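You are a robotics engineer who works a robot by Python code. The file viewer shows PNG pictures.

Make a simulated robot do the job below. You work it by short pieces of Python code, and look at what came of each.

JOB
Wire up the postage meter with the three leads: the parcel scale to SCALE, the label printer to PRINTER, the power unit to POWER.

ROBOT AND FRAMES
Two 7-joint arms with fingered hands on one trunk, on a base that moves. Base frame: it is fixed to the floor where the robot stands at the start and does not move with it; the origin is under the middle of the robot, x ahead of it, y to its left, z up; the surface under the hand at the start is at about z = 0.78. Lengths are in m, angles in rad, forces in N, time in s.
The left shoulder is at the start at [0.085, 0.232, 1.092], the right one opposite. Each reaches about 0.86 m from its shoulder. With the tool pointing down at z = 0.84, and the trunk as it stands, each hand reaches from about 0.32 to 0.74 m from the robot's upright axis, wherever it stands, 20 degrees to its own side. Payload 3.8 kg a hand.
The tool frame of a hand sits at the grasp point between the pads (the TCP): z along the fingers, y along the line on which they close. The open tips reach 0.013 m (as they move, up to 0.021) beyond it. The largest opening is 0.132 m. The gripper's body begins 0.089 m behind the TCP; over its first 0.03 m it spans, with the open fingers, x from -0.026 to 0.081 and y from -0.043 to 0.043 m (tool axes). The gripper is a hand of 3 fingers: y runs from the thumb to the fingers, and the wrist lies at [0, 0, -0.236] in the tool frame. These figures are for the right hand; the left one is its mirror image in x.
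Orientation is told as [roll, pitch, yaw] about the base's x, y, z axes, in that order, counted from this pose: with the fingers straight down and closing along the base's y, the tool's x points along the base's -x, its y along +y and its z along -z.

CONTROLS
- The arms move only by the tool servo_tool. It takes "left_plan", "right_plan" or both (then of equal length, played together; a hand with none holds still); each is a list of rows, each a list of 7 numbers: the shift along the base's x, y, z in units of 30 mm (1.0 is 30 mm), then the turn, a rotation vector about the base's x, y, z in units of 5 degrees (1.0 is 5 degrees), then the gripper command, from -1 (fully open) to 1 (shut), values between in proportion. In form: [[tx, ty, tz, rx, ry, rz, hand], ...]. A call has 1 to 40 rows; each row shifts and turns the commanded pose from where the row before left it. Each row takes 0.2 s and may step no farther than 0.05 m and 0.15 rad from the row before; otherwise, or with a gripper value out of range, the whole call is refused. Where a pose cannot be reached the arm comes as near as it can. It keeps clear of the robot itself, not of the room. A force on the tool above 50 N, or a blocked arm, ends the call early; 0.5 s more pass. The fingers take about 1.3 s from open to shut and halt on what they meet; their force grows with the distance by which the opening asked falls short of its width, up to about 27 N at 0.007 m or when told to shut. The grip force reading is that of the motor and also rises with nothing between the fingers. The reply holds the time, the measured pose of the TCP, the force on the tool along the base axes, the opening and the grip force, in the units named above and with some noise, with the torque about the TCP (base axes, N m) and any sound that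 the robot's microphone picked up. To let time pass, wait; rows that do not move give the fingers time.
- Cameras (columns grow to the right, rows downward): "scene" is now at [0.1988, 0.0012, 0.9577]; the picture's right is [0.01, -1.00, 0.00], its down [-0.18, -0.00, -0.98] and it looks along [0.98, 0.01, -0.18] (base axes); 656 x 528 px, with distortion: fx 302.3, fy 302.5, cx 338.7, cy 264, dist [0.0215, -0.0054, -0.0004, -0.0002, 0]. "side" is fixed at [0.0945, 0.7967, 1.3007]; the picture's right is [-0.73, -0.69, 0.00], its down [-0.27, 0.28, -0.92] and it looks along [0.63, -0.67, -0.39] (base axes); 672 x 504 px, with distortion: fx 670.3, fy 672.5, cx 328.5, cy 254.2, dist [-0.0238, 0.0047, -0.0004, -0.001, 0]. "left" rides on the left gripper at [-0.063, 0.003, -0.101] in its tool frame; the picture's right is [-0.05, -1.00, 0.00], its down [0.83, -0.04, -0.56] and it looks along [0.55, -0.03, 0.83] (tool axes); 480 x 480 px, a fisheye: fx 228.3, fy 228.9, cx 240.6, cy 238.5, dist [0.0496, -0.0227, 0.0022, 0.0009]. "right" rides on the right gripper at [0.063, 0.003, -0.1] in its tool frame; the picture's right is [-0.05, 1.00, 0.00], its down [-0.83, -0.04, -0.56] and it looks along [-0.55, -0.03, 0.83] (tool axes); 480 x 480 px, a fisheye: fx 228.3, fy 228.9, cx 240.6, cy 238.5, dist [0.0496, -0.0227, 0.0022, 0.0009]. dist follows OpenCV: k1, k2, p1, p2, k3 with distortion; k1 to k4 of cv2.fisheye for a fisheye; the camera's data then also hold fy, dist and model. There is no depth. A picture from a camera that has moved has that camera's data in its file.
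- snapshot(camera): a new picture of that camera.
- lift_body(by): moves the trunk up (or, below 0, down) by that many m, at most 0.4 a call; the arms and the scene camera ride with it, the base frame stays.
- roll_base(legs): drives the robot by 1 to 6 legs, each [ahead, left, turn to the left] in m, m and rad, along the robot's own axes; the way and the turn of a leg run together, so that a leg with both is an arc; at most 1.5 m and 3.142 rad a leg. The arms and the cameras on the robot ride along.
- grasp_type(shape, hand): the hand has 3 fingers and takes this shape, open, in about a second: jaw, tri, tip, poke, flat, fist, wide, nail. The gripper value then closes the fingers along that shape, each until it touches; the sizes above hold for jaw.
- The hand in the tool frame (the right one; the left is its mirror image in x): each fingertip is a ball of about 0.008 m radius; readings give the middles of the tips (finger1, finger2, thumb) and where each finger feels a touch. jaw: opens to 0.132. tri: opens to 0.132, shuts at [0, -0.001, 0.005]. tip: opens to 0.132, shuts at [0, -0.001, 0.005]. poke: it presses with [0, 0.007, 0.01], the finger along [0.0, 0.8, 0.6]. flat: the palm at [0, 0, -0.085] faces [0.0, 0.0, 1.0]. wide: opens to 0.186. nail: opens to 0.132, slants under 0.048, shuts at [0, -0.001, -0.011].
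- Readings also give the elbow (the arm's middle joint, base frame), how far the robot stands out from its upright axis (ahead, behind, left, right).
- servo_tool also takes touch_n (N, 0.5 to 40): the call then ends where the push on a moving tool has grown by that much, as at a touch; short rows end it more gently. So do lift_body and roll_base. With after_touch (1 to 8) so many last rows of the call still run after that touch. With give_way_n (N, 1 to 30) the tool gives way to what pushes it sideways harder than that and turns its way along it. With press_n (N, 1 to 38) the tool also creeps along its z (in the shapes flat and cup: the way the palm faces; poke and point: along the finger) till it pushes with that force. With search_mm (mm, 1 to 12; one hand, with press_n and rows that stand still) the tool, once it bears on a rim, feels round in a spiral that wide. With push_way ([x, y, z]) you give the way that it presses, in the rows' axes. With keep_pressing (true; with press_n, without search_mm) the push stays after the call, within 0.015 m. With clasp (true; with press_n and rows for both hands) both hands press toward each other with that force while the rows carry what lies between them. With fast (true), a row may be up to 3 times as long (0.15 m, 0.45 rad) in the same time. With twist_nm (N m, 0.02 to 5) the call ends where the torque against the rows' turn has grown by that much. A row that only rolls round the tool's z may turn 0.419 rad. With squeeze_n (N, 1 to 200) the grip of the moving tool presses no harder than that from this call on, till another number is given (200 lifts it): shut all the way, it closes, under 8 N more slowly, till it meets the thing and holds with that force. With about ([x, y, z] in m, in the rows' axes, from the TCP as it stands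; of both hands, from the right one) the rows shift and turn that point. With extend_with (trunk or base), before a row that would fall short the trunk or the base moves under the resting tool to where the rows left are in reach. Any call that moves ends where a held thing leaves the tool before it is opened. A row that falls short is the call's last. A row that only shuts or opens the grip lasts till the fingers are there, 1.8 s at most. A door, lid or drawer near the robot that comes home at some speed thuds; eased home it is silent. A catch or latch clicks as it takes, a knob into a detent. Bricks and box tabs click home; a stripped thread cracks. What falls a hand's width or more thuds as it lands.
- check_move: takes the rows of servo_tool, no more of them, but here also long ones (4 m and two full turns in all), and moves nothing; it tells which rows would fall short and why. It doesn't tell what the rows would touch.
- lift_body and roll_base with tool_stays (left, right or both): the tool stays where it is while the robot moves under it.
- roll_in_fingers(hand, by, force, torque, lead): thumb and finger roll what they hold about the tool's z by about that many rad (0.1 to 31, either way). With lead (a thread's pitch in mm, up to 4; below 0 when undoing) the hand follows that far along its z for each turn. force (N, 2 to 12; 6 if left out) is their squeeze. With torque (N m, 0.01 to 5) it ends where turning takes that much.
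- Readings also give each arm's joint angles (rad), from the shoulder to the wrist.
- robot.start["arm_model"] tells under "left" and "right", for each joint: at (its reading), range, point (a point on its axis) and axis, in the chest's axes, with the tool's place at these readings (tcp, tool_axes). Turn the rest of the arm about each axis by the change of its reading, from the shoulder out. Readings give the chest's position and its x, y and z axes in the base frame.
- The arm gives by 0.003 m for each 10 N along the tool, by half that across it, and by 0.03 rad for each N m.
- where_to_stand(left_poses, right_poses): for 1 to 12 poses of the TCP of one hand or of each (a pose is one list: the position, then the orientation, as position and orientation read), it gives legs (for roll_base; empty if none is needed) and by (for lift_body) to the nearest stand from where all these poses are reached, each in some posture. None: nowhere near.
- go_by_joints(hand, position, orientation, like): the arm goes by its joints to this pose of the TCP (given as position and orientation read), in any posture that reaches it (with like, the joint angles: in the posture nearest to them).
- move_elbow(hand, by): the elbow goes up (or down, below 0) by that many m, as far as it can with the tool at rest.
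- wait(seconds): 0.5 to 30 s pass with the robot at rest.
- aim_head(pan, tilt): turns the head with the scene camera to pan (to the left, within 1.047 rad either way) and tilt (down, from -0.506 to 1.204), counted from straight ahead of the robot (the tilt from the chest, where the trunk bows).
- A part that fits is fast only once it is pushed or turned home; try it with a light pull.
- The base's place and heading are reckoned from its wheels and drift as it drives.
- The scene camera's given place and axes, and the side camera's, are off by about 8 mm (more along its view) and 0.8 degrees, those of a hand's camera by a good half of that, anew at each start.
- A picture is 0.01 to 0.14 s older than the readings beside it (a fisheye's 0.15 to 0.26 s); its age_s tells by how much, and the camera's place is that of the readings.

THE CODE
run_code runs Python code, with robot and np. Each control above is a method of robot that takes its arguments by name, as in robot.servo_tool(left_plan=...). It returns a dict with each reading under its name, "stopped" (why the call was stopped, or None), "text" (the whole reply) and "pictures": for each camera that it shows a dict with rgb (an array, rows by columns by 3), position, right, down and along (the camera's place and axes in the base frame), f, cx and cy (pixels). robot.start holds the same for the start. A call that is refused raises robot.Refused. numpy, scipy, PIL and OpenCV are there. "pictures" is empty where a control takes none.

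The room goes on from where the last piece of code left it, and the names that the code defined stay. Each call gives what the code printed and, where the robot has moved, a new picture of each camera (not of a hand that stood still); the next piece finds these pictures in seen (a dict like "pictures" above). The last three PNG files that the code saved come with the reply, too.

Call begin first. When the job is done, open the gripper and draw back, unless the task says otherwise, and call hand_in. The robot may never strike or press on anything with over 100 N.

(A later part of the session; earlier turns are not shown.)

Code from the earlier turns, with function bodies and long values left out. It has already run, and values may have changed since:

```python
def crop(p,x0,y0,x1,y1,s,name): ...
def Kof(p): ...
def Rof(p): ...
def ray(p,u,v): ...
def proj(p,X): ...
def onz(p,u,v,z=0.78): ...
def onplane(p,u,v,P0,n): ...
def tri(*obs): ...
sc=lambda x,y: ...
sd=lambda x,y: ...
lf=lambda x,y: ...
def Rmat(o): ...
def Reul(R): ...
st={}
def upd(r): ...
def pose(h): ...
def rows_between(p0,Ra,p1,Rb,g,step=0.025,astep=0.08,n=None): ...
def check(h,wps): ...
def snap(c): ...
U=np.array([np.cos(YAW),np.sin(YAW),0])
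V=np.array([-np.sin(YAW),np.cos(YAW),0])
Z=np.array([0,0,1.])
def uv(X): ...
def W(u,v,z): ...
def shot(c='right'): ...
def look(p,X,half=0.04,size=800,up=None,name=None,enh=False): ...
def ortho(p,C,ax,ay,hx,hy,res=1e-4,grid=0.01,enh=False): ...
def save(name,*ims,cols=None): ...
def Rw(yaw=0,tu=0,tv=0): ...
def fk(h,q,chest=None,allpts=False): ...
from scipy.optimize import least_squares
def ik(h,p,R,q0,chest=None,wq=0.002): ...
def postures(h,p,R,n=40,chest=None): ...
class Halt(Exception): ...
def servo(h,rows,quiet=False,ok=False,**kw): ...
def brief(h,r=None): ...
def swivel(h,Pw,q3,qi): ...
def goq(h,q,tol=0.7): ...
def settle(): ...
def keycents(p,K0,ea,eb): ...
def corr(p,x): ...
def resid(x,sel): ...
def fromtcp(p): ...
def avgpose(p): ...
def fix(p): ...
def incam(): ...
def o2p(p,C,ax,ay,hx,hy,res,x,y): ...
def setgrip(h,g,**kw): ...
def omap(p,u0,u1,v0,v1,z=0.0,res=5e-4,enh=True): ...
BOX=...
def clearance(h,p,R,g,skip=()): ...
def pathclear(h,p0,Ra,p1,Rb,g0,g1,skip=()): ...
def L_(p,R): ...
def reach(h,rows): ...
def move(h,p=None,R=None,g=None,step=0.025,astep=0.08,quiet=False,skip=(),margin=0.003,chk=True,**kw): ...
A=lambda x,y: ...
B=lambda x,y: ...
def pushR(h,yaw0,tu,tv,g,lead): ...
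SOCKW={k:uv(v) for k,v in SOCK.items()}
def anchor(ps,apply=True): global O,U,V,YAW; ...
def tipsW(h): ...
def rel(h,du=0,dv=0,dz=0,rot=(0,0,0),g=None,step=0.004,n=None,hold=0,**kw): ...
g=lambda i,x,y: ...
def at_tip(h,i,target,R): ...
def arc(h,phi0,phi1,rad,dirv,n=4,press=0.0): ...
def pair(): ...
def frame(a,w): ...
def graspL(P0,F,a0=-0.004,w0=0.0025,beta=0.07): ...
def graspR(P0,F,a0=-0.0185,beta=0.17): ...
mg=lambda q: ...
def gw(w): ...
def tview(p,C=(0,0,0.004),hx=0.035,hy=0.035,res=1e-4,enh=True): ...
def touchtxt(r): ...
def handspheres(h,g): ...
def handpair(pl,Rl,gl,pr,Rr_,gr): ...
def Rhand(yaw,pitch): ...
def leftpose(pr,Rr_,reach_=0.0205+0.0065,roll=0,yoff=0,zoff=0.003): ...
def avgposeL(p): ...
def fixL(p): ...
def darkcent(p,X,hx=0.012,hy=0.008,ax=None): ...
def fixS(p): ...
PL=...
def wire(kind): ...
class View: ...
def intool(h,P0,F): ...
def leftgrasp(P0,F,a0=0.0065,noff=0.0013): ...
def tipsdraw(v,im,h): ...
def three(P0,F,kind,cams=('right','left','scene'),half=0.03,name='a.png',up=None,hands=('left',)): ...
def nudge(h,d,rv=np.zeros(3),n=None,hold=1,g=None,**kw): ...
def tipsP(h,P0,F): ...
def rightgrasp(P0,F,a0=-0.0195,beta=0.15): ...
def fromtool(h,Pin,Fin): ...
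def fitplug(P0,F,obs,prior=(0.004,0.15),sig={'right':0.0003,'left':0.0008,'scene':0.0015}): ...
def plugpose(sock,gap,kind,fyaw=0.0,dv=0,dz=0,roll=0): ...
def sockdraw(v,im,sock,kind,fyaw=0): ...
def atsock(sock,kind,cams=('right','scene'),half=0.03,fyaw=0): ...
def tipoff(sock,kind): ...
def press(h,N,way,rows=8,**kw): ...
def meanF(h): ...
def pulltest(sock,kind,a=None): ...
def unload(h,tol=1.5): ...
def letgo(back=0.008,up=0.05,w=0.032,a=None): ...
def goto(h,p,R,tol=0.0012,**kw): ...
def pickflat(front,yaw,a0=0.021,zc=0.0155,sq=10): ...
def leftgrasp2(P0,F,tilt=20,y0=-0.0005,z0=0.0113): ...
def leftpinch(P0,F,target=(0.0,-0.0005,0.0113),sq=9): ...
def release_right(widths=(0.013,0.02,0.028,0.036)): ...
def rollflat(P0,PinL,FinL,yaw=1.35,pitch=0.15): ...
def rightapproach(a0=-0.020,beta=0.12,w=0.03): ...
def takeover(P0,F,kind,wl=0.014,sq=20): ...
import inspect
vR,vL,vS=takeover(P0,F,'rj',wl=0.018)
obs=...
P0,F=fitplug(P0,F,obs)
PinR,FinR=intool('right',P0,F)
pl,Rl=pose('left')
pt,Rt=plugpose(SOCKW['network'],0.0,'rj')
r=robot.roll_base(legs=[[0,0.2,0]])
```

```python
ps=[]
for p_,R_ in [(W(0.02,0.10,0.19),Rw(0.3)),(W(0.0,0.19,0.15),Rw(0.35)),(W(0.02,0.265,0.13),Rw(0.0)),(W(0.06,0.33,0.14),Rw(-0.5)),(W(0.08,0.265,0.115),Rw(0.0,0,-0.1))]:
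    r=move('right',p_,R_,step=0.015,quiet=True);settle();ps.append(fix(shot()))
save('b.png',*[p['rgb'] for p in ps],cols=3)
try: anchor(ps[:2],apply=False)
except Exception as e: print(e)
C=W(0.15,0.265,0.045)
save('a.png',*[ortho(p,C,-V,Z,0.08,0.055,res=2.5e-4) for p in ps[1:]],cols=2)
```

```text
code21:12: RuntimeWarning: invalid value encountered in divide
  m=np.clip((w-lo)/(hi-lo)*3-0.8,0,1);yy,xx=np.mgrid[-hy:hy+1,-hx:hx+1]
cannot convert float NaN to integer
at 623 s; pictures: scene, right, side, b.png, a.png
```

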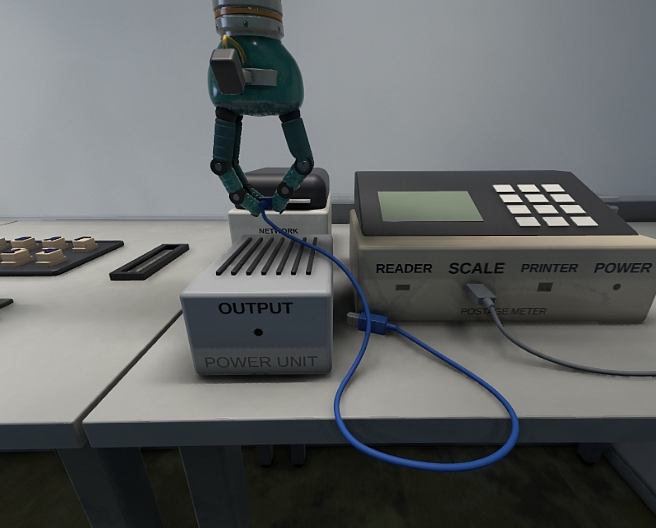

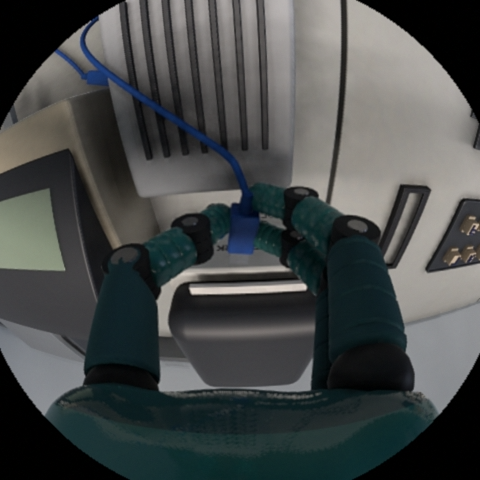

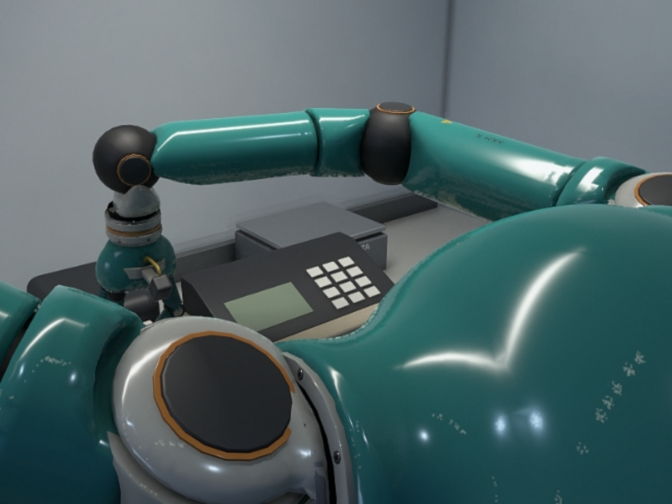

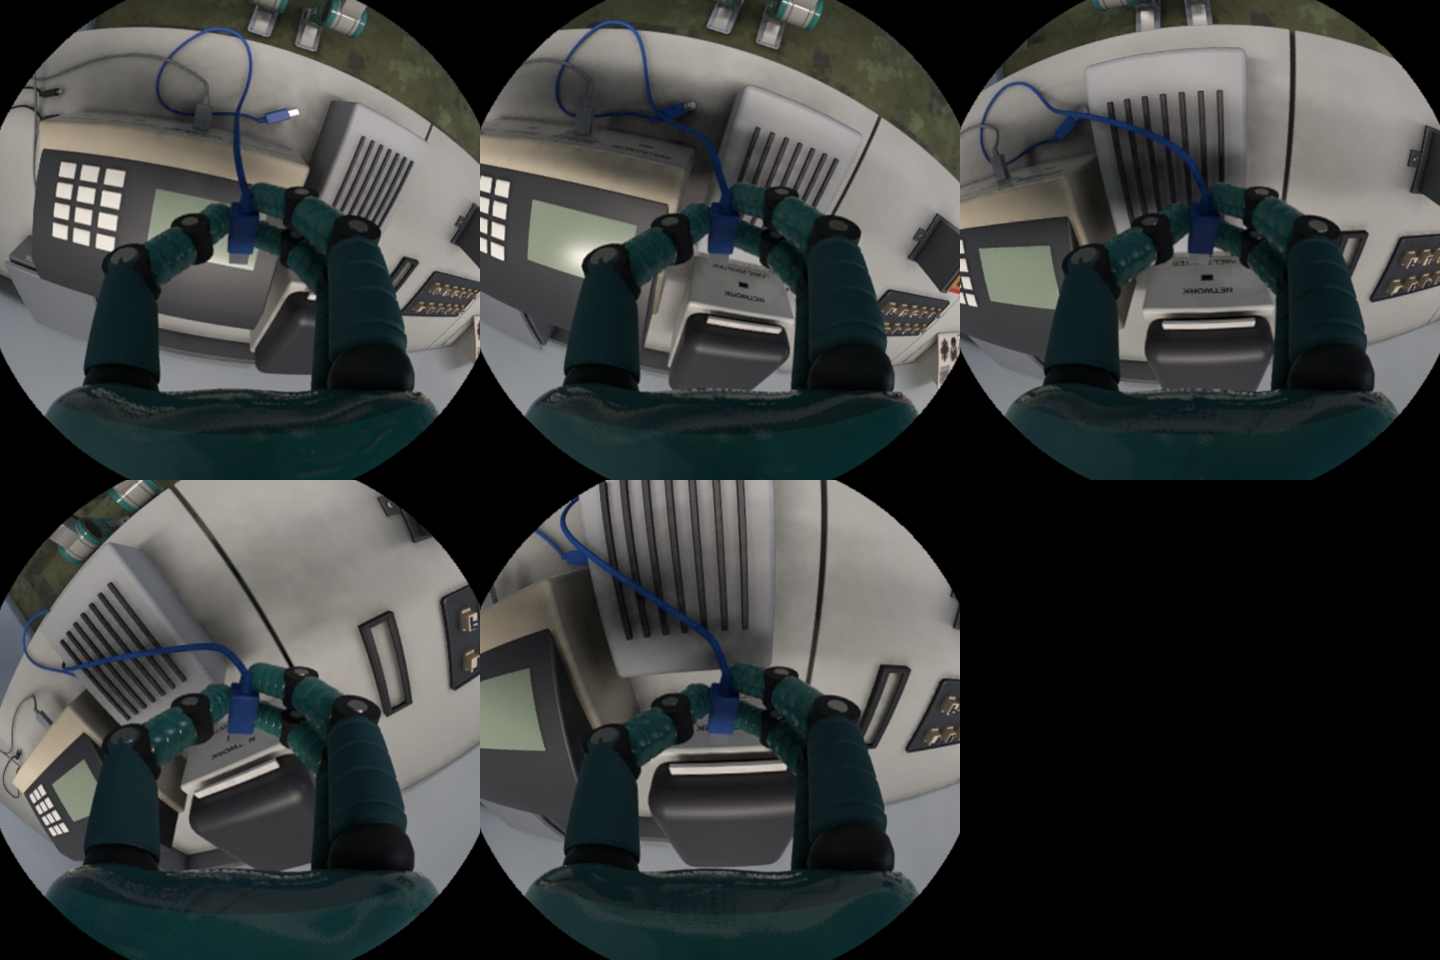

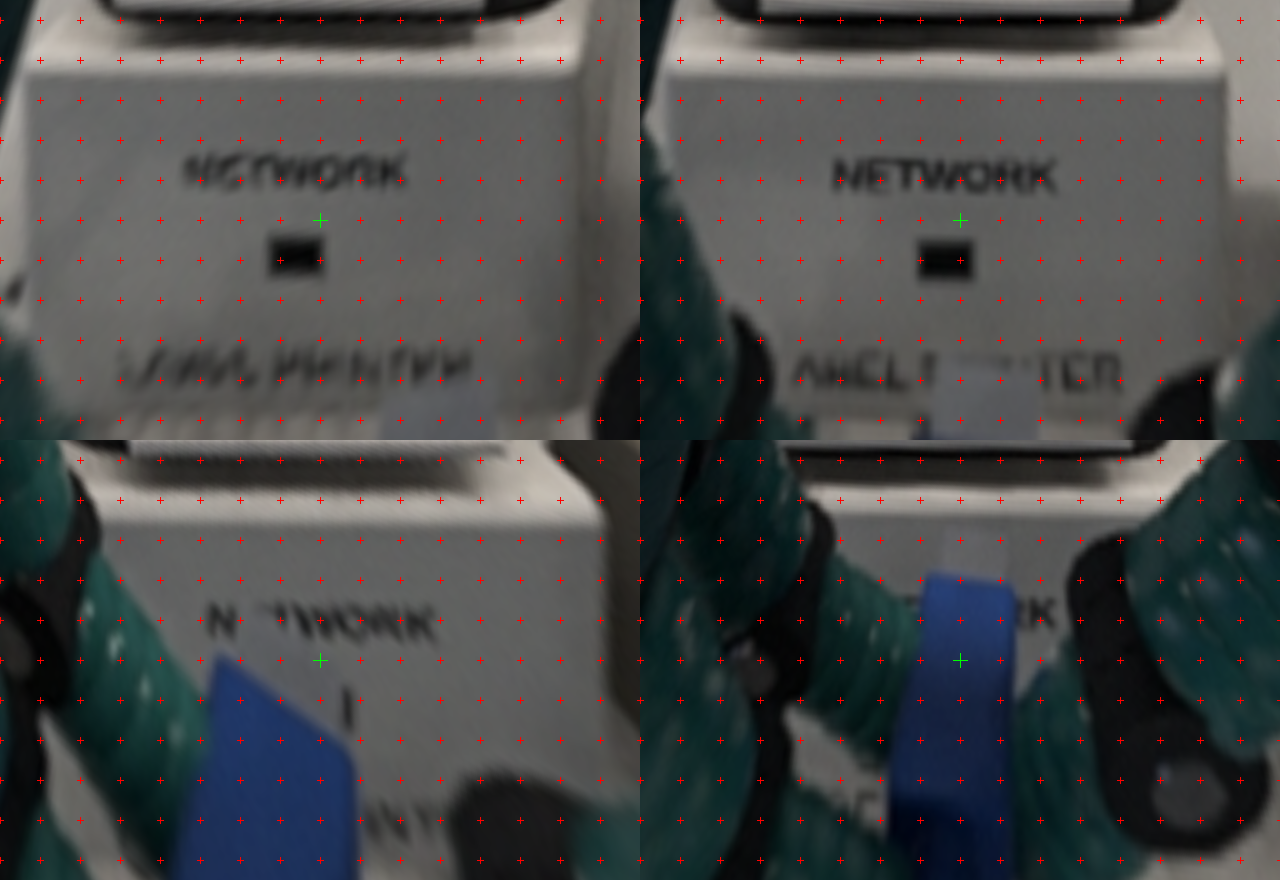

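```python
q=lambda i,x,y:o2p(ps[i],C,-V,Z,0.08,0.055,2.5e-4,x,y)
for n,ob in {'sock':[q(1,297,258),q(2,306,260)],'N':[q(1,184,172),q(2,194,175),q(3,207,180)],'K':[q(1,407,177),q(2,416,180),q(3,437,187),q(4,417,172)],'corner':[q(1,580,75),q(2,586,75),q(3,603,82)]}.items():
    X,e=tri(*ob);print(n,uv(X),(e*1000).round(1))
try: anchor(ps[:1],apply=False)
except Exception as e: print(e)
save('a.png',omap(ps[4],0.0,0.2,0.15,0.37,0.078,0.0003),omap(ps[2],0.0,0.2,0.15,0.37,0.078,0.0003))
```

```text
sock [0.145  0.2685 0.0405] [0.2 0.2]
N [0.1448 0.2958 0.0618] [0.3 0.5 0.3]
K [0.1443 0.2416 0.0615] [0.3 1.  0.4 1.2]
corner [0.1458 0.1997 0.0847] [0.2 0.4 0.2]
keypad shift [-0.0018  0.0017 -0.0005 -0.    ] rms 0.05 [12]
at 623 s; pictures: a.png
```

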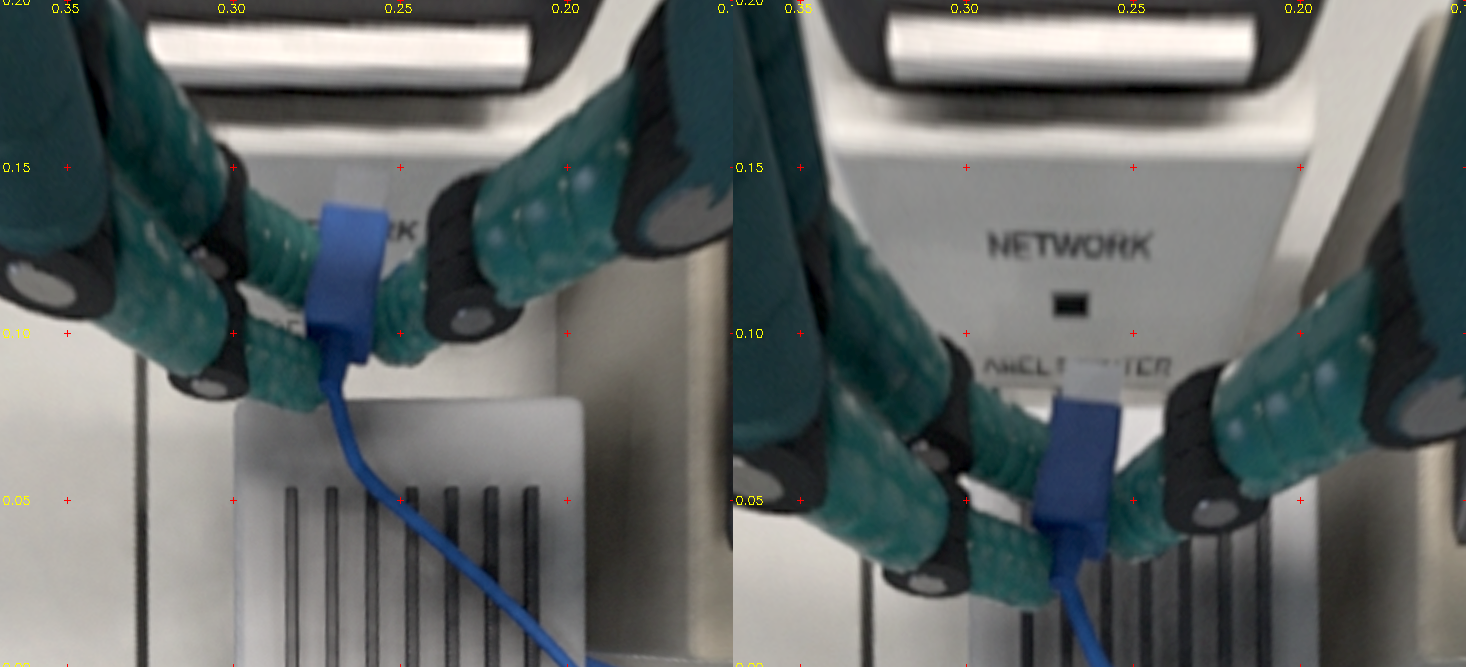

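```python
BOX['printer']=[0.145,0.335,0.198,0.34,0.138];BOX['pu']=[-0.074,0.083,0.193,0.301,0.078]
r=move('right',W(0.02,0.2,0.15),Rw(0),step=0.015,quiet=True)
r=move('right',W(0.0,0.07,0.17),Rw(0),step=0.015)
gP=gw(0.055);w=np.interp(gP,[-1,1],[0.074,0.008])
y=least_squares(lambda y:(Rw(y[0],0,-0.6)@np.array([-0.012,2*w,0]))@U,[0.]).x[0];RP=Rw(y,0,-0.6);print(y)
tipw=lambda p,R,g:[uv(p+R@np.array(t)) for t in ([-0.012,np.interp(g,[-1,1],[0.074,0.008]),0.005],[0.012,np.interp(g,[-1,1],[0.074,0.008]),0.005],[0,-np.interp(g,[-1,1],[0.075,0.009]),0.004])]
pP=W(0.118,0.269,0.058);print(tipw(pP,RP,gP),clearance('left',pP,RP,gP))
BOX2=dict(BOX);BOX['printer']=[0.155,0.335,0.198,0.34,0.138];print(clearance('left',pP+U*0.012,RP,gP));BOX.update(BOX2)
r=move('left',W(0.06,0.33,0.25),Rw(y,0,-0.4),g=gP)
r=move('left',W(0.11,0.269,0.12),RP,step=0.015)
pL=fixL(shot('left'))
```

```text
right uvz [-0.0008  0.0686  0.1727] ori [-0.002   0.007  -0.0056] Fuvz [-0.8509  0.2756 -0.6   ] w 0.0103 gf 20.2 t 627.0 | right_touch: [[0.0097, 0.0093, 0.0026], [-0.0105, 0.0097, 0.0039], [-0.0005, -0.0042, 0.0035]]
0.16743177714240157
[array([0.1257, 0.306 , 0.0572]), array([0.1062, 0.302 , 0.0439]), array([0.1253, 0.233 , 0.0581])] (np.float64(-0.0036421443073996144), 'pu', array([ 0.012,  0.042, -0.029]))
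(np.float64(0.0017990634848066966), 'pu', array([ 0.012,  0.045, -0.038]))
left uvz [0.0615 0.3311 0.2491] ori [-0.068  -0.396   0.1824] Fuvz [ 0.1917  0.7371 -1.1   ] w 0.0552 gf 0.0 t 629.2 | right_touch: [[0.0101, 0.0083, 0.0024], [-0.0112, 0.0094, 0.0042], [-0.0012, -0.0047, 0.0034]]
left uvz [0.1102 0.2675 0.1197] ori [-0.111  -0.583   0.2034] Fuvz [0.2517 0.3416 0.1   ] w 0.0552 gf 0.0 t 631.9 | right_touch: [[0.0105, 0.009, 0.0036], [-0.0114, 0.009, 0.0042], [-0.0006, -0.0043, 0.0027]]
at 632 s; pictures: scene, right, left, side
```

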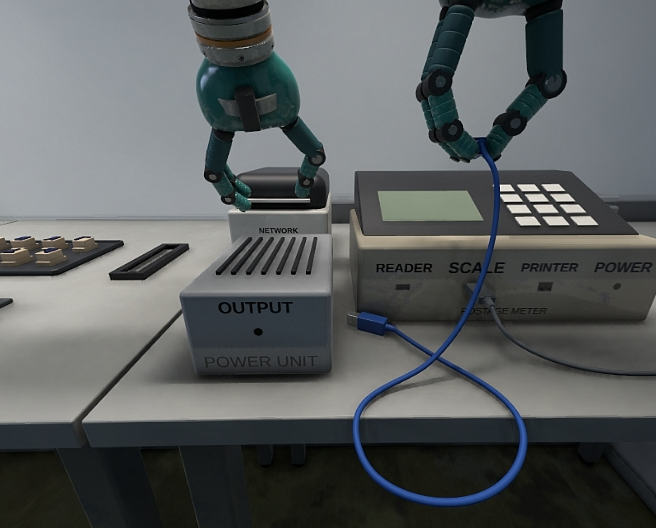

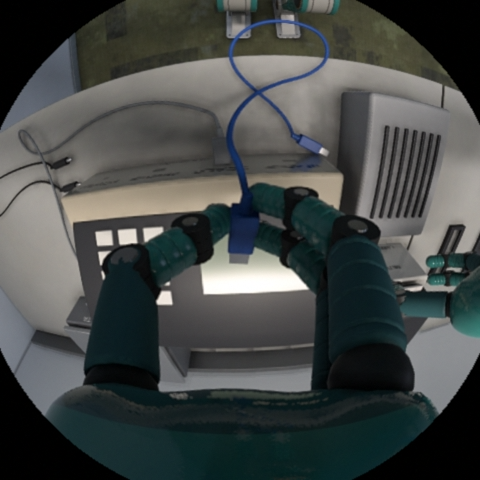

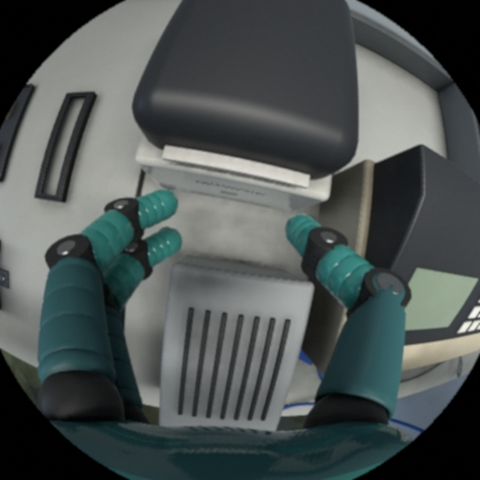

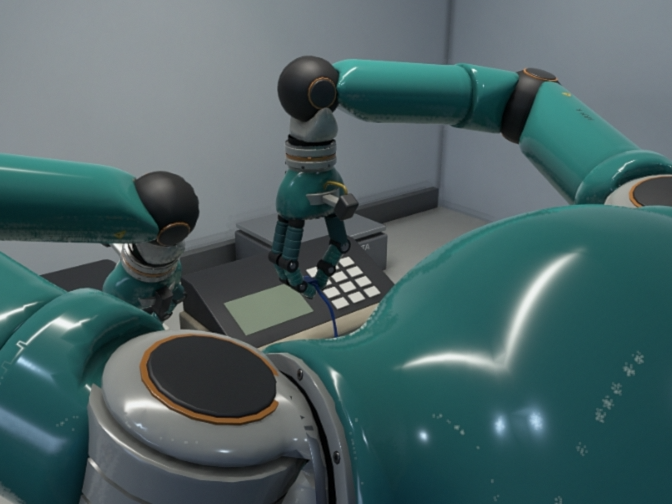

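```python
y=least_squares(lambda y:(Rw(y[0],0,-0.5)@np.array([-0.012,2*w,0]))@U,[0.]).x[0];RP=Rw(y,0,-0.5)
pP=W(0.122,0.269,0.066);print(tipw(pP,RP,gP),clearance('left',pP,RP,gP,skip=('printer',)),clearance('left',pP,RP,gP,skip=('pu',)))
r=move('left',W(0.119,0.269,0.10),RP,step=0.008,quiet=True)
r=goto('left',pP,RP,step=0.005)
print(tipsW('left'))
r=rel('left',du=0.016,step=0.002,touch_n=4,ok=True,skip=('printer',))
print(r['stopped'],tipsW('left'),touchtxt(r))
```

```text
[array([0.1296, 0.306 , 0.0644]), array([0.1088, 0.302 , 0.0531]), array([0.1293, 0.233 , 0.0654])] (np.float64(0.0003258647046303319), 'pu', array([ 0.012,  0.042, -0.029])) (np.float64(0.007150722276253553), 'printer', array([-0.012,  0.035,  0.004]))
Traceback (most recent call last):
  File "code102", line 4, in <module>
    r=goto('left',pP,RP,step=0.005)
  File "code70", line 3, in goto
    r=move(h,p,R,quiet=True,**kw);settle()
  File "code30", line 11, in move
    if c[0]<min(margin,c0[0]-0.0005): raise Halt('clearance %s'%(c,))
                                      ^^^^^^^^^^^^^^^^^^^^^^^^^^^^^^^
Halt: clearance (np.float64(0.0003258647046303319), 'pu', array([ 0.012,  0.042, -0.029]), np.float64(1.0))
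at 633 s; pictures: scene, left, side
```

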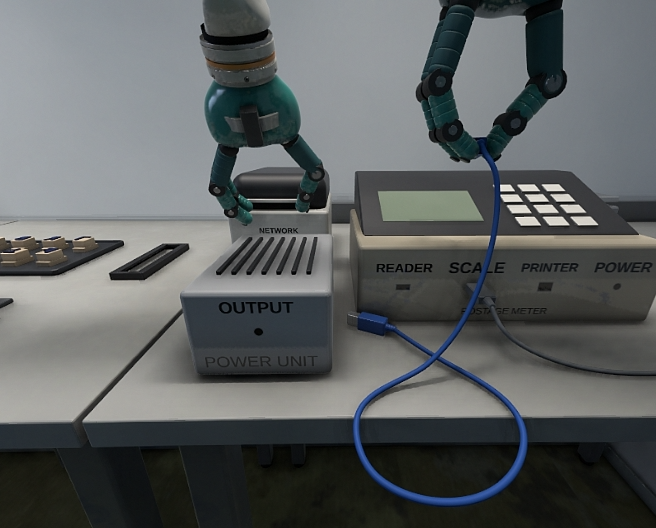

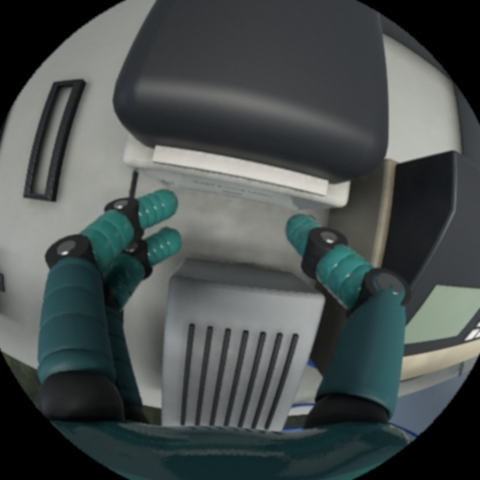

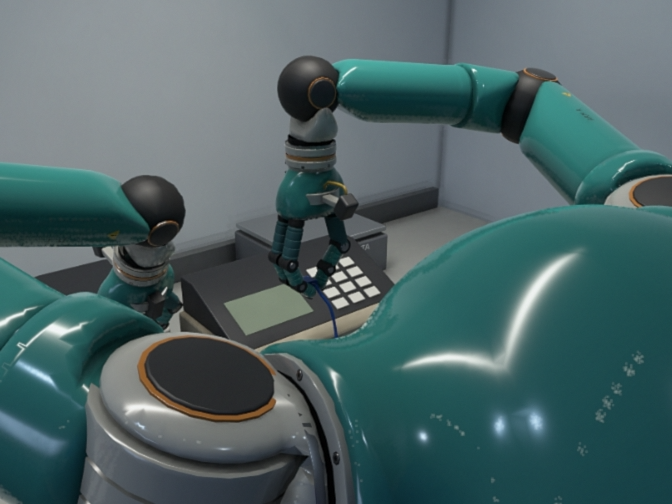

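```python
pP=W(0.123,0.269,0.072);print(clearance('left',pP,RP,gP))
r=goto('left',pP,RP,step=0.004,touch_n=3,ok=True)
print(tipsW('left'))
r=rel('left',du=0.014,step=0.002,touch_n=4,ok=True,skip=('printer',))
print(r['stopped'],tipsW('left'),touchtxt(r))
```

```text
(np.float64(0.00394270416977972), 'pu', array([ 0.012,  0.039, -0.02 ]))
left uvz [0.1237 0.2693 0.0709] ori [-0.093  -0.492   0.1874] Fuvz [ 0.0599 -0.3955  0.2   ] w 0.0552 gf 0.0 t 636.3 | left_mean force: [0.2, -0.16, 0.25] | right_mean force: [0.16, 0.03, 0.18] | right_touch: [[0.0099, 0.0094, 0.0031], [-0.012, 0.0093, 0.0037], [-0.0016, -0.0031, 0.0032]]
[[0.1311 0.3062 0.0695]
 [0.1105 0.3023 0.0582]
 [0.1306 0.2341 0.0696]]
left uvz [0.1276 0.269  0.0724] ori [-0.092  -0.493   0.1874] Fuvz [-1.2853 -0.1948 -0.2   ] w 0.0544 gf 0.1 t 637.8 STOPPED: stopped in row 5 (left hand): the force on the tool changed by as much as was asked; the commanded pose now lies on the row's line, as far along as the tool got | left_touch: [-, -, [-0.005, -0.0403, 0.0143]] | right_touch: [[0.0103, 0.0084, 0.0027], [-0.0109, 0.0087, 0.0041], [-0.0007, -0.0038, 0.003]] | stopped in row 5 (left hand): the force on the tool changed by as much as was asked; the commanded pose now lies on the row's line, as far along as the tool got
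stopped in row 5 (left hand): the force on the tool changed by as much as was asked; the commanded pose now lies on the row's line, as far along as the tool got [[0.1349 0.306  0.0711]
 [0.1144 0.3021 0.0597]
 [0.1345 0.2339 0.0711]] ['left_touch: [-, -, [-0.005, -0.0403, 0.0143]]', 'right_touch: [[0.0103, 0.0084, 0.0027], [-0.0109, 0.0087, 0.0041], [-0.0007, -0.0038, 0.003]]']
at 638 s; pictures: scene, left, side
```

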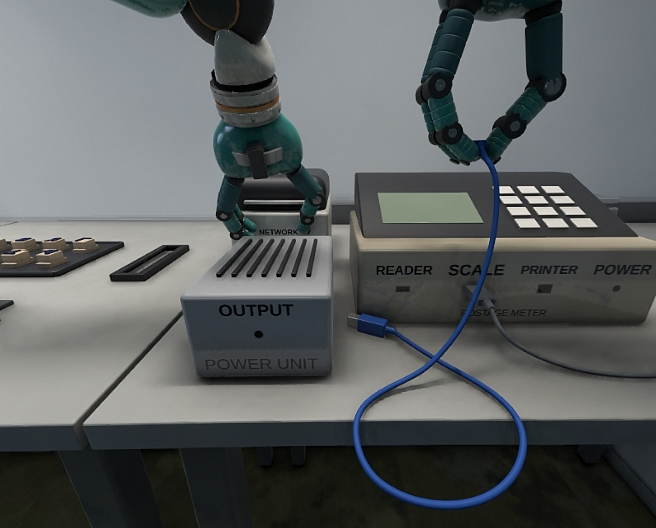

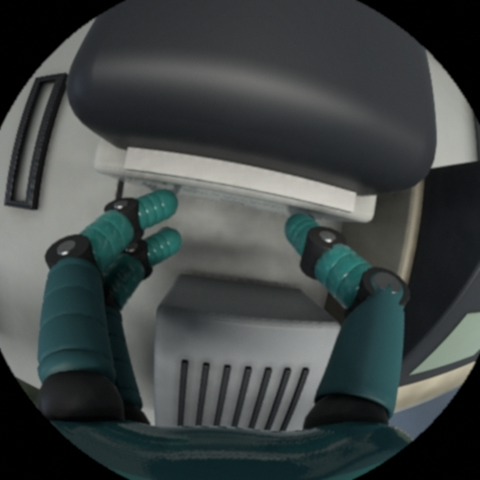

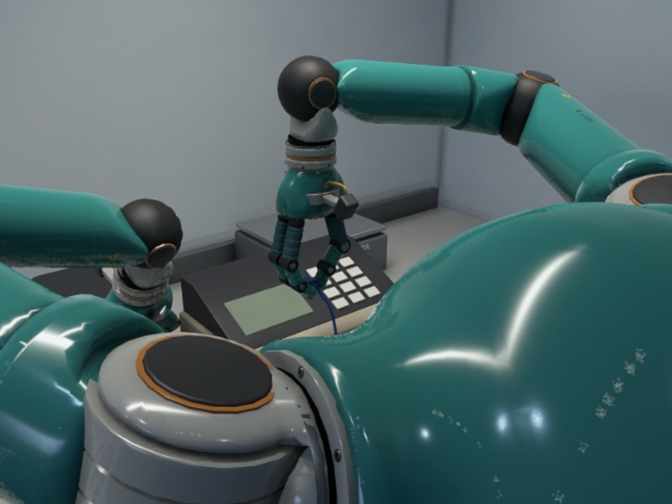

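```python
for i in range(5):
    r=nudge('left',U*0.0065,n=4,quiet=True,ok=True,hold=1)
    f=np.array(st['left_ft_force']);print(uv(pose('left')[0]),(f@U).round(1),(f@V).round(1),f[2],touchtxt(r)[0][:140],r['stopped'])
    if abs(f@U)>30 or r['stopped']: break
print(tipsW('left'))
```

```text
[0.1271 0.2682 0.0735] -12.7 -0.2 1.1 left_touch: [[-0.0156, 0.0358, 0.0155], -, [-0.0054, -0.0401, 0.0135]] None
[0.1361 0.2678 0.0718] -12.3 0.5 0.5 left_touch: [[-0.0162, 0.0354, 0.0148], -, [-0.005, -0.0412, 0.0138]] None
[0.142  0.2679 0.072 ] -13.1 -1.2 0.1 left_touch: [[-0.0165, 0.0357, 0.0138], -, [-0.0051, -0.0416, 0.0138]] None
[0.1468 0.2683 0.0723] -13.7 -0.5 0.0 left_touch: [[-0.016, 0.037, 0.0148], -, [-0.0045, -0.0412, 0.0141]] None
[0.1537 0.2671 0.0713] -14.3 0.2 1.0 left_touch: [[-0.016, 0.0374, 0.0136], -, [-0.0052, -0.0409, 0.0136]] None
[[0.1609 0.3055 0.0699]
 [0.1404 0.3002 0.0588]
 [0.161  0.2311 0.0712]]
at 644 s; pictures: scene, left, side
```

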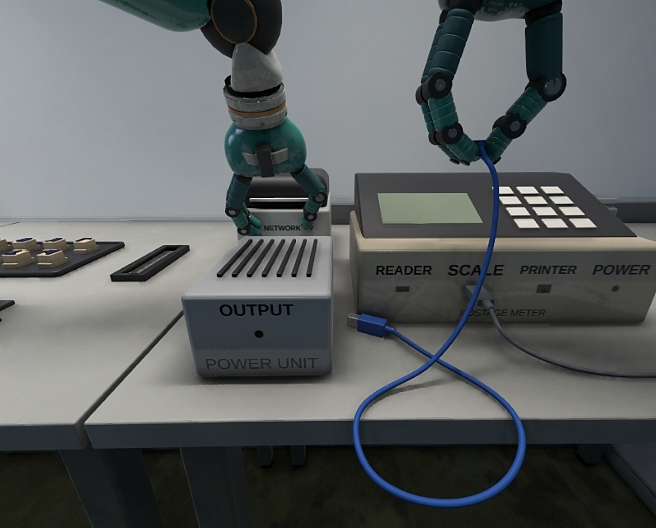

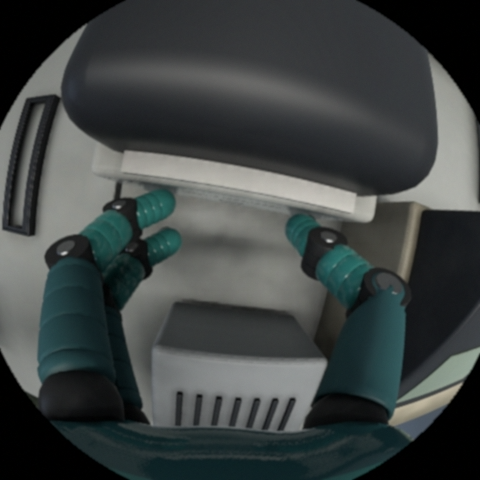

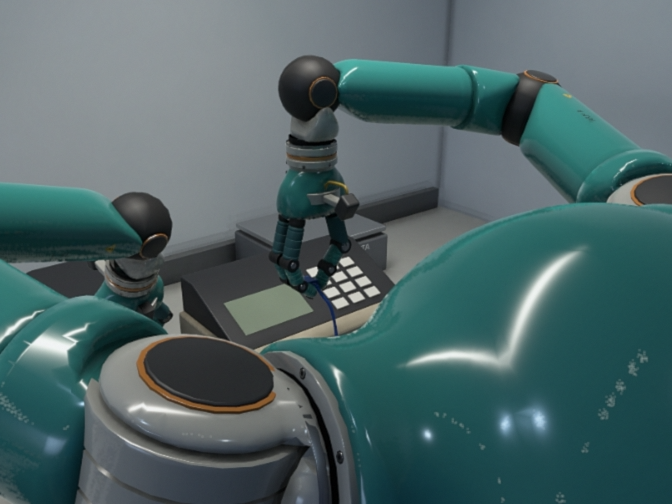

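```python
r=nudge('left',U*0.004,n=3,quiet=True,ok=True,hold=1)
r=nudge('left',-U*0.016,n=4,ok=True,hold=1)
BOX['printer']=[0.176,0.366,0.198,0.34,0.138]
r=move('left',W(0.12,0.27,0.17),RP,step=0.012,quiet=True)
r=move('left',W(0.08,0.45,0.36),Rw(0,-0.2,0),g=gw(0.017))
ps=[]
for p_,R_ in [(W(0.02,0.19,0.15),Rw(0.35)),(W(0.05,0.268,0.125),Rw(0.0)),(W(0.05,0.335,0.135),Rw(-0.35)),(W(0.085,0.27,0.125),Rw(0.0,0,0.12))]:
    r=move('right',p_,R_,step=0.015,quiet=True);settle();ps.append(fix(shot()))
C=W(0.176,0.268,0.041)
save('a.png',*[ortho(p,C,-V,Z,0.08,0.055,res=2.5e-4,enh=True) for p in ps],cols=2)
```

```text
left uvz [0.1494 0.2682 0.0721] ori [-0.089  -0.493   0.1884] Fuvz [-0.3505 -0.3566  0.8   ] w 0.0551 gf 0.0 t 646.2 | right_touch: [[0.01, 0.0094, 0.0028], [-0.0109, 0.0084, 0.0042], [-0.0012, -0.0044, 0.0032]]
left uvz [0.0779 0.4505 0.3613] ori [-0.209   0.007   0.0054] Fuvz [0.1678 0.2277 0.1   ] w 0.0159 gf 0.0 t 651.1 | right_touch: [[0.0094, 0.0089, 0.0027], [-0.0103, 0.0083, 0.0044], [-0.0008, -0.0043, 0.0031]]
at 660 s; pictures: scene, right, left, side, a.png
```

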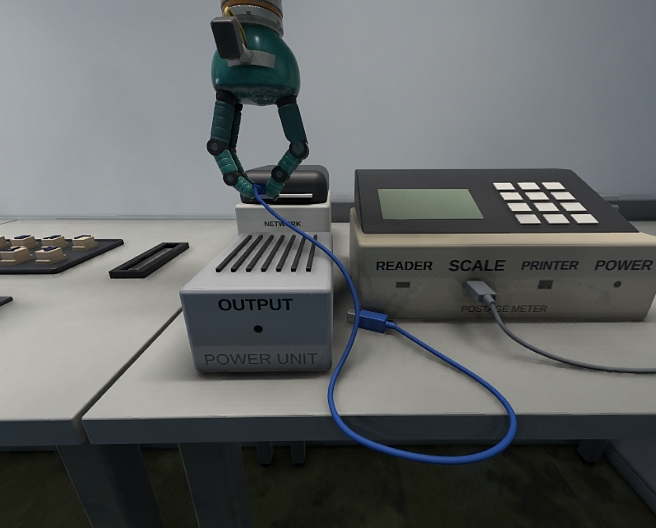

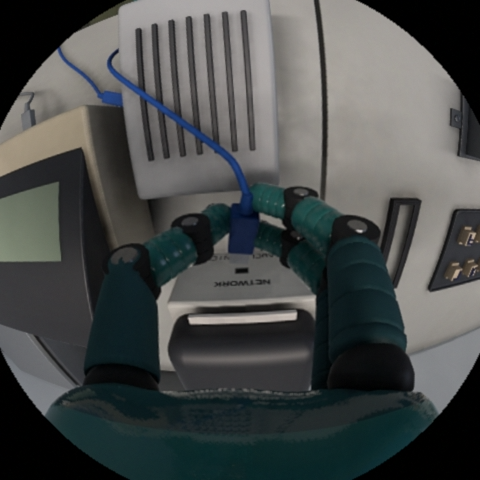

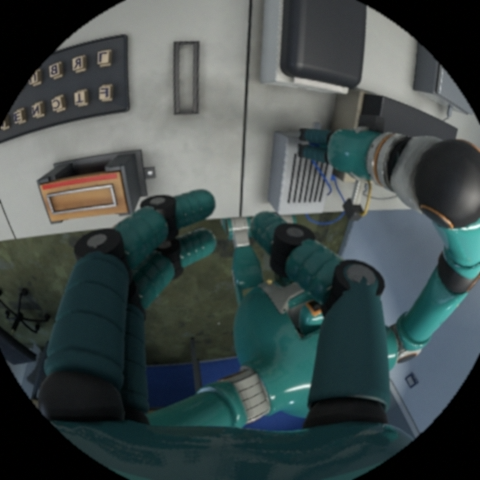

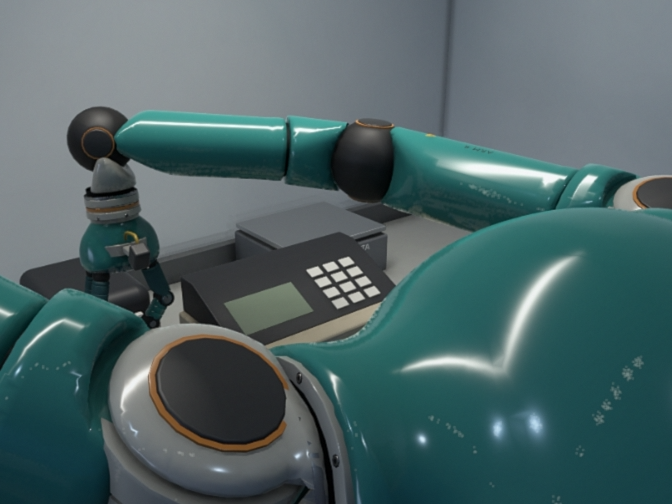

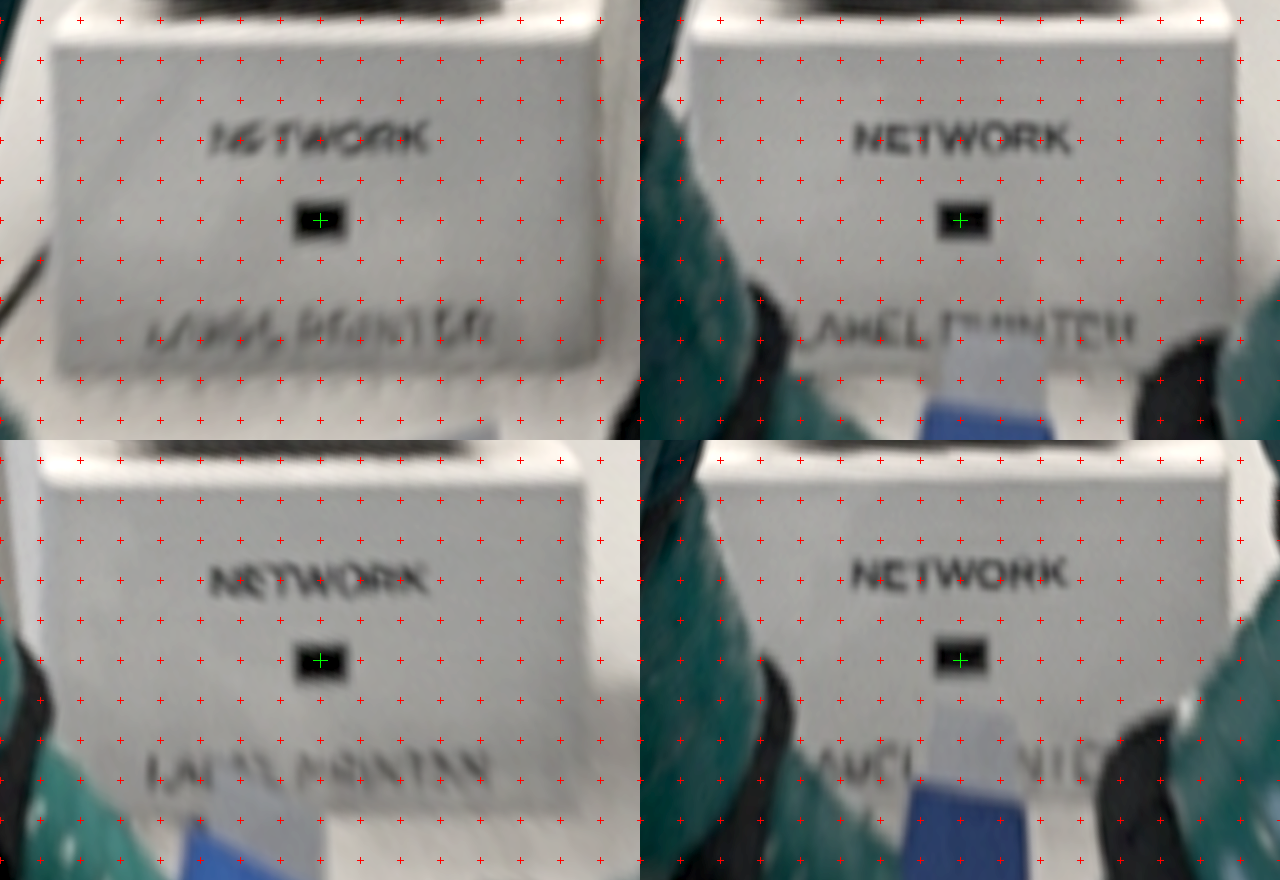

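```python
SOCKW['network']=np.array([0.176,0.2677,0.041])
pi_,Ri_=plugpose(SOCKW['network'],0.010,'rj')
print(uv(pi_),clearance('right',pi_,Ri_,gw(0.011)),clearance('right',pi_+U*0.0225,Ri_,gw(0.011)))
r=move('right',pi_+Z*0.085-U*0.005,Ri_,step=0.012,quiet=True)
r=goto('right',pi_,Ri_,step=0.006,touch_n=4,ok=True)
vs=atsock(SOCKW['network'],'rj',cams=('right',))
```

```text
[0.1325 0.2644 0.0437] (np.float64(0.012253212644024437), 'printer', array([-0.038, -0.008, -0.112])) (np.float64(0.002376037465022386), 'printer', array([-0.012,  0.013,  0.004]))
right uvz [0.1326 0.2637 0.0435] ori [ 0.034  -0.13    0.1574] Fuvz [-1.3692 -0.3087 -0.1   ] w 0.0102 gf 20.3 t 666.1 | left_mean force: [0.18, -0.13, 0.22] | right_mean force: [-1.03, -0.6, 0.72] | right_touch: [[0.0087, 0.0084, 0.0028], [-0.0111, 0.0099, 0.0039], [-0.0008, -0.0047, 0.0033]]
tip - socket (u,v,z) mm [-9.8 -0.5 -0.1]
at 666 s; pictures: scene, right, side, a.png
```

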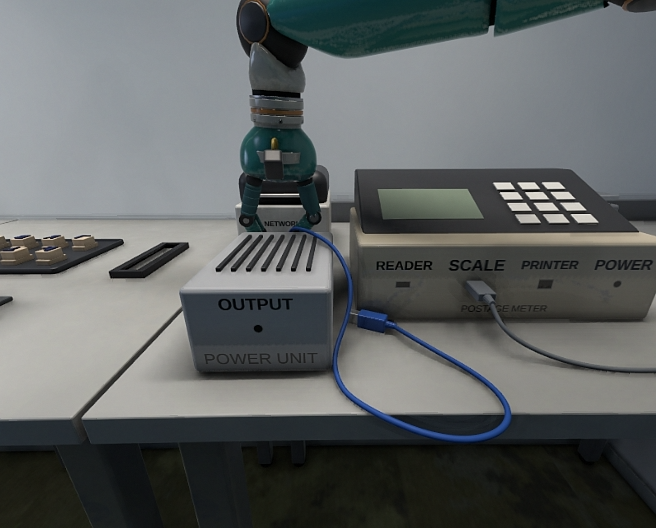

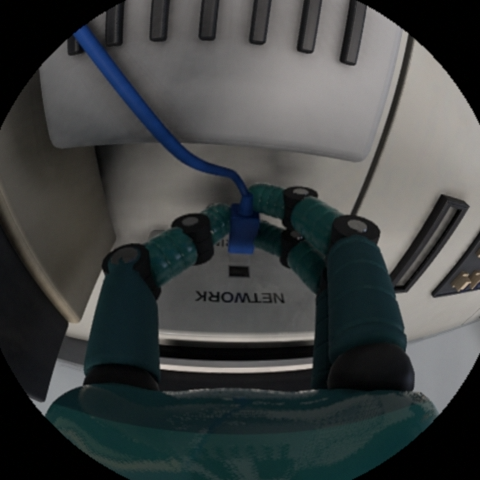

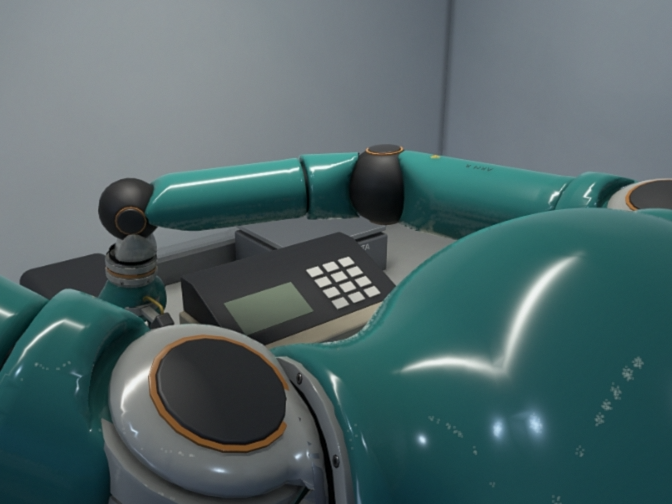

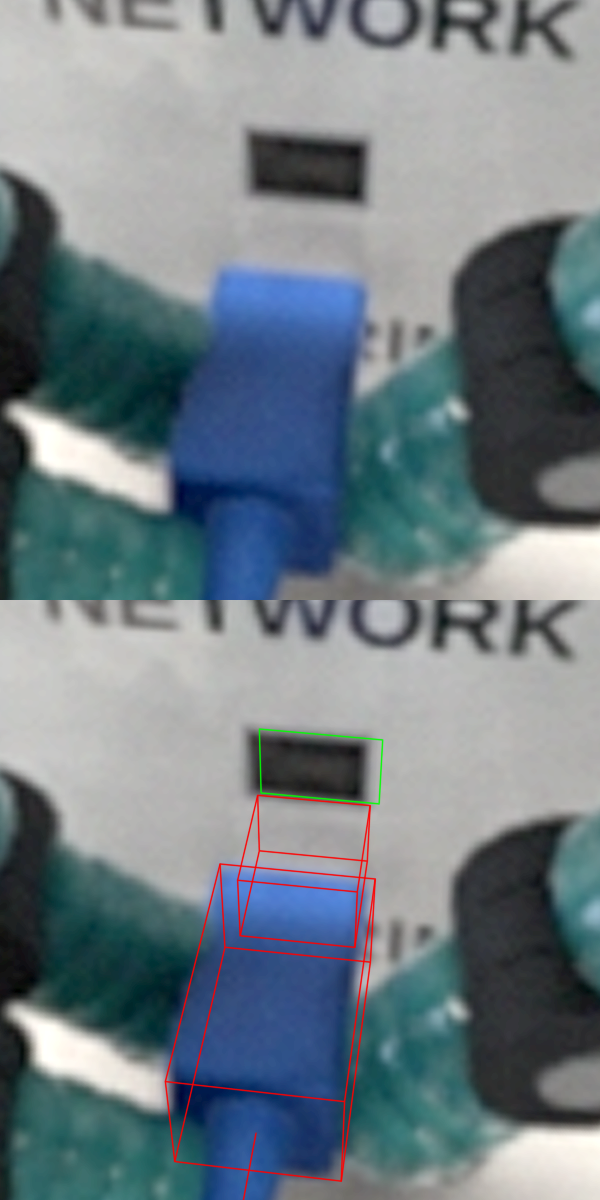

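```python
SOCKW['network']=np.array([0.176,0.269,0.041]);PinR=PinR+FinR@np.array([0,0.0006,0])
r=nudge('right',U*0.007+V*0.0011,n=5,hold=3,touch_n=3,ok=True)
vs=atsock(SOCKW['network'],'rj',cams=('right',),half=0.022)
```

```text
right uvz [0.1403 0.2644 0.0428] ori [ 0.034  -0.13    0.1574] Fuvz [-0.4194 -0.5693  0.9   ] w 0.0102 gf 20.1 t 667.9 | left_mean force: [-0.12, 0.01, -0.23] | right_mean force: [-0.66, -0.35, 0.61] | right_touch: [[0.0085, 0.0088, 0.0033], [-0.0104, 0.0096, 0.0041], [-0.0007, -0.0036, 0.0032]]
tip - socket (u,v,z) mm [-2.1 -0.6 -0.8]
at 668 s; pictures: scene, right, side, a.png
```

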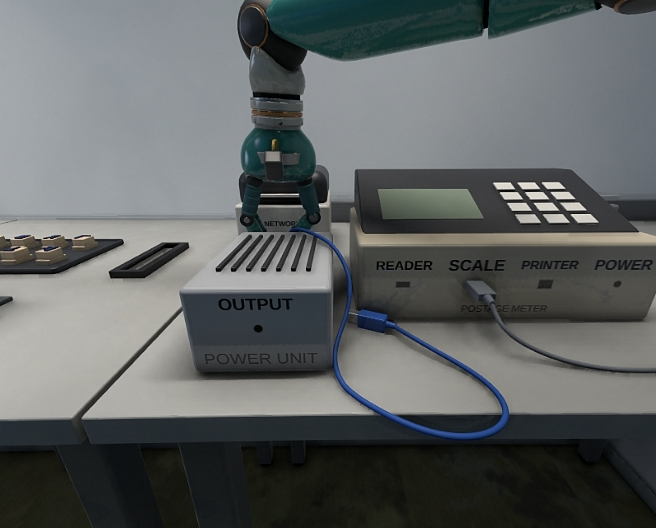

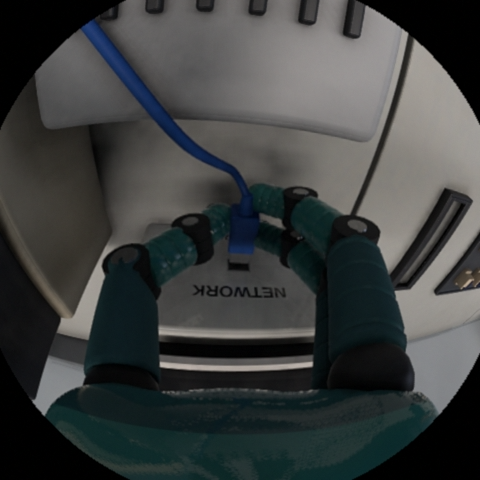

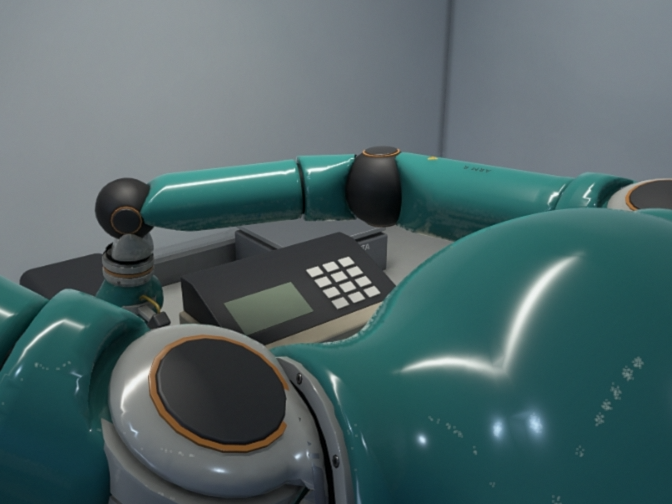

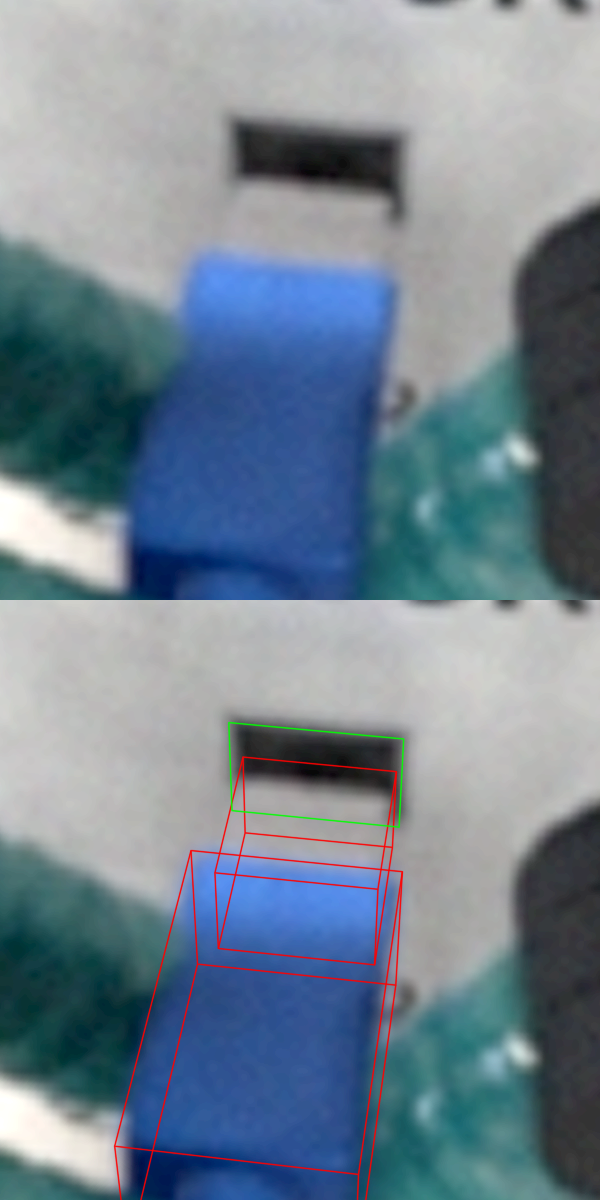

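```python
r=nudge('right',Z*0.0007,hold=1,quiet=True)
r=nudge('right',U*0.010,n=10,touch_n=3,ok=True)
print(tipoff(SOCKW['network'],'rj'),meanF('right'))
vs=atsock(SOCKW['network'],'rj',cams=('right',),half=0.022)
```

```text
right uvz [0.1403 0.2653 0.0441] ori [ 0.034  -0.13    0.1574] Fuvz [-0.746  -0.4165 -0.6   ] w 0.0102 gf 19.7 t 669.7 STOPPED: stopped in row 4 (right hand): the force on the tool changed by as much as was asked; the commanded pose now lies on the row's line, as far along as the tool got | right_touch: [[0.0084, 0.0095, 0.003], [-0.0107, 0.0107, 0.0044], [-0.0013, -0.0041, 0.003]] | stopped in row 4 (right hand): the force on the tool changed by as much as was asked; the commanded pose now lies on the row's line, as far along as the tool got
[-2.2  0.3  0.5] [ 0.  -0.8  0.2]
tip - socket (u,v,z) mm [-2.2  0.3  0.4]
at 671 s; pictures: scene, side, a.png
```

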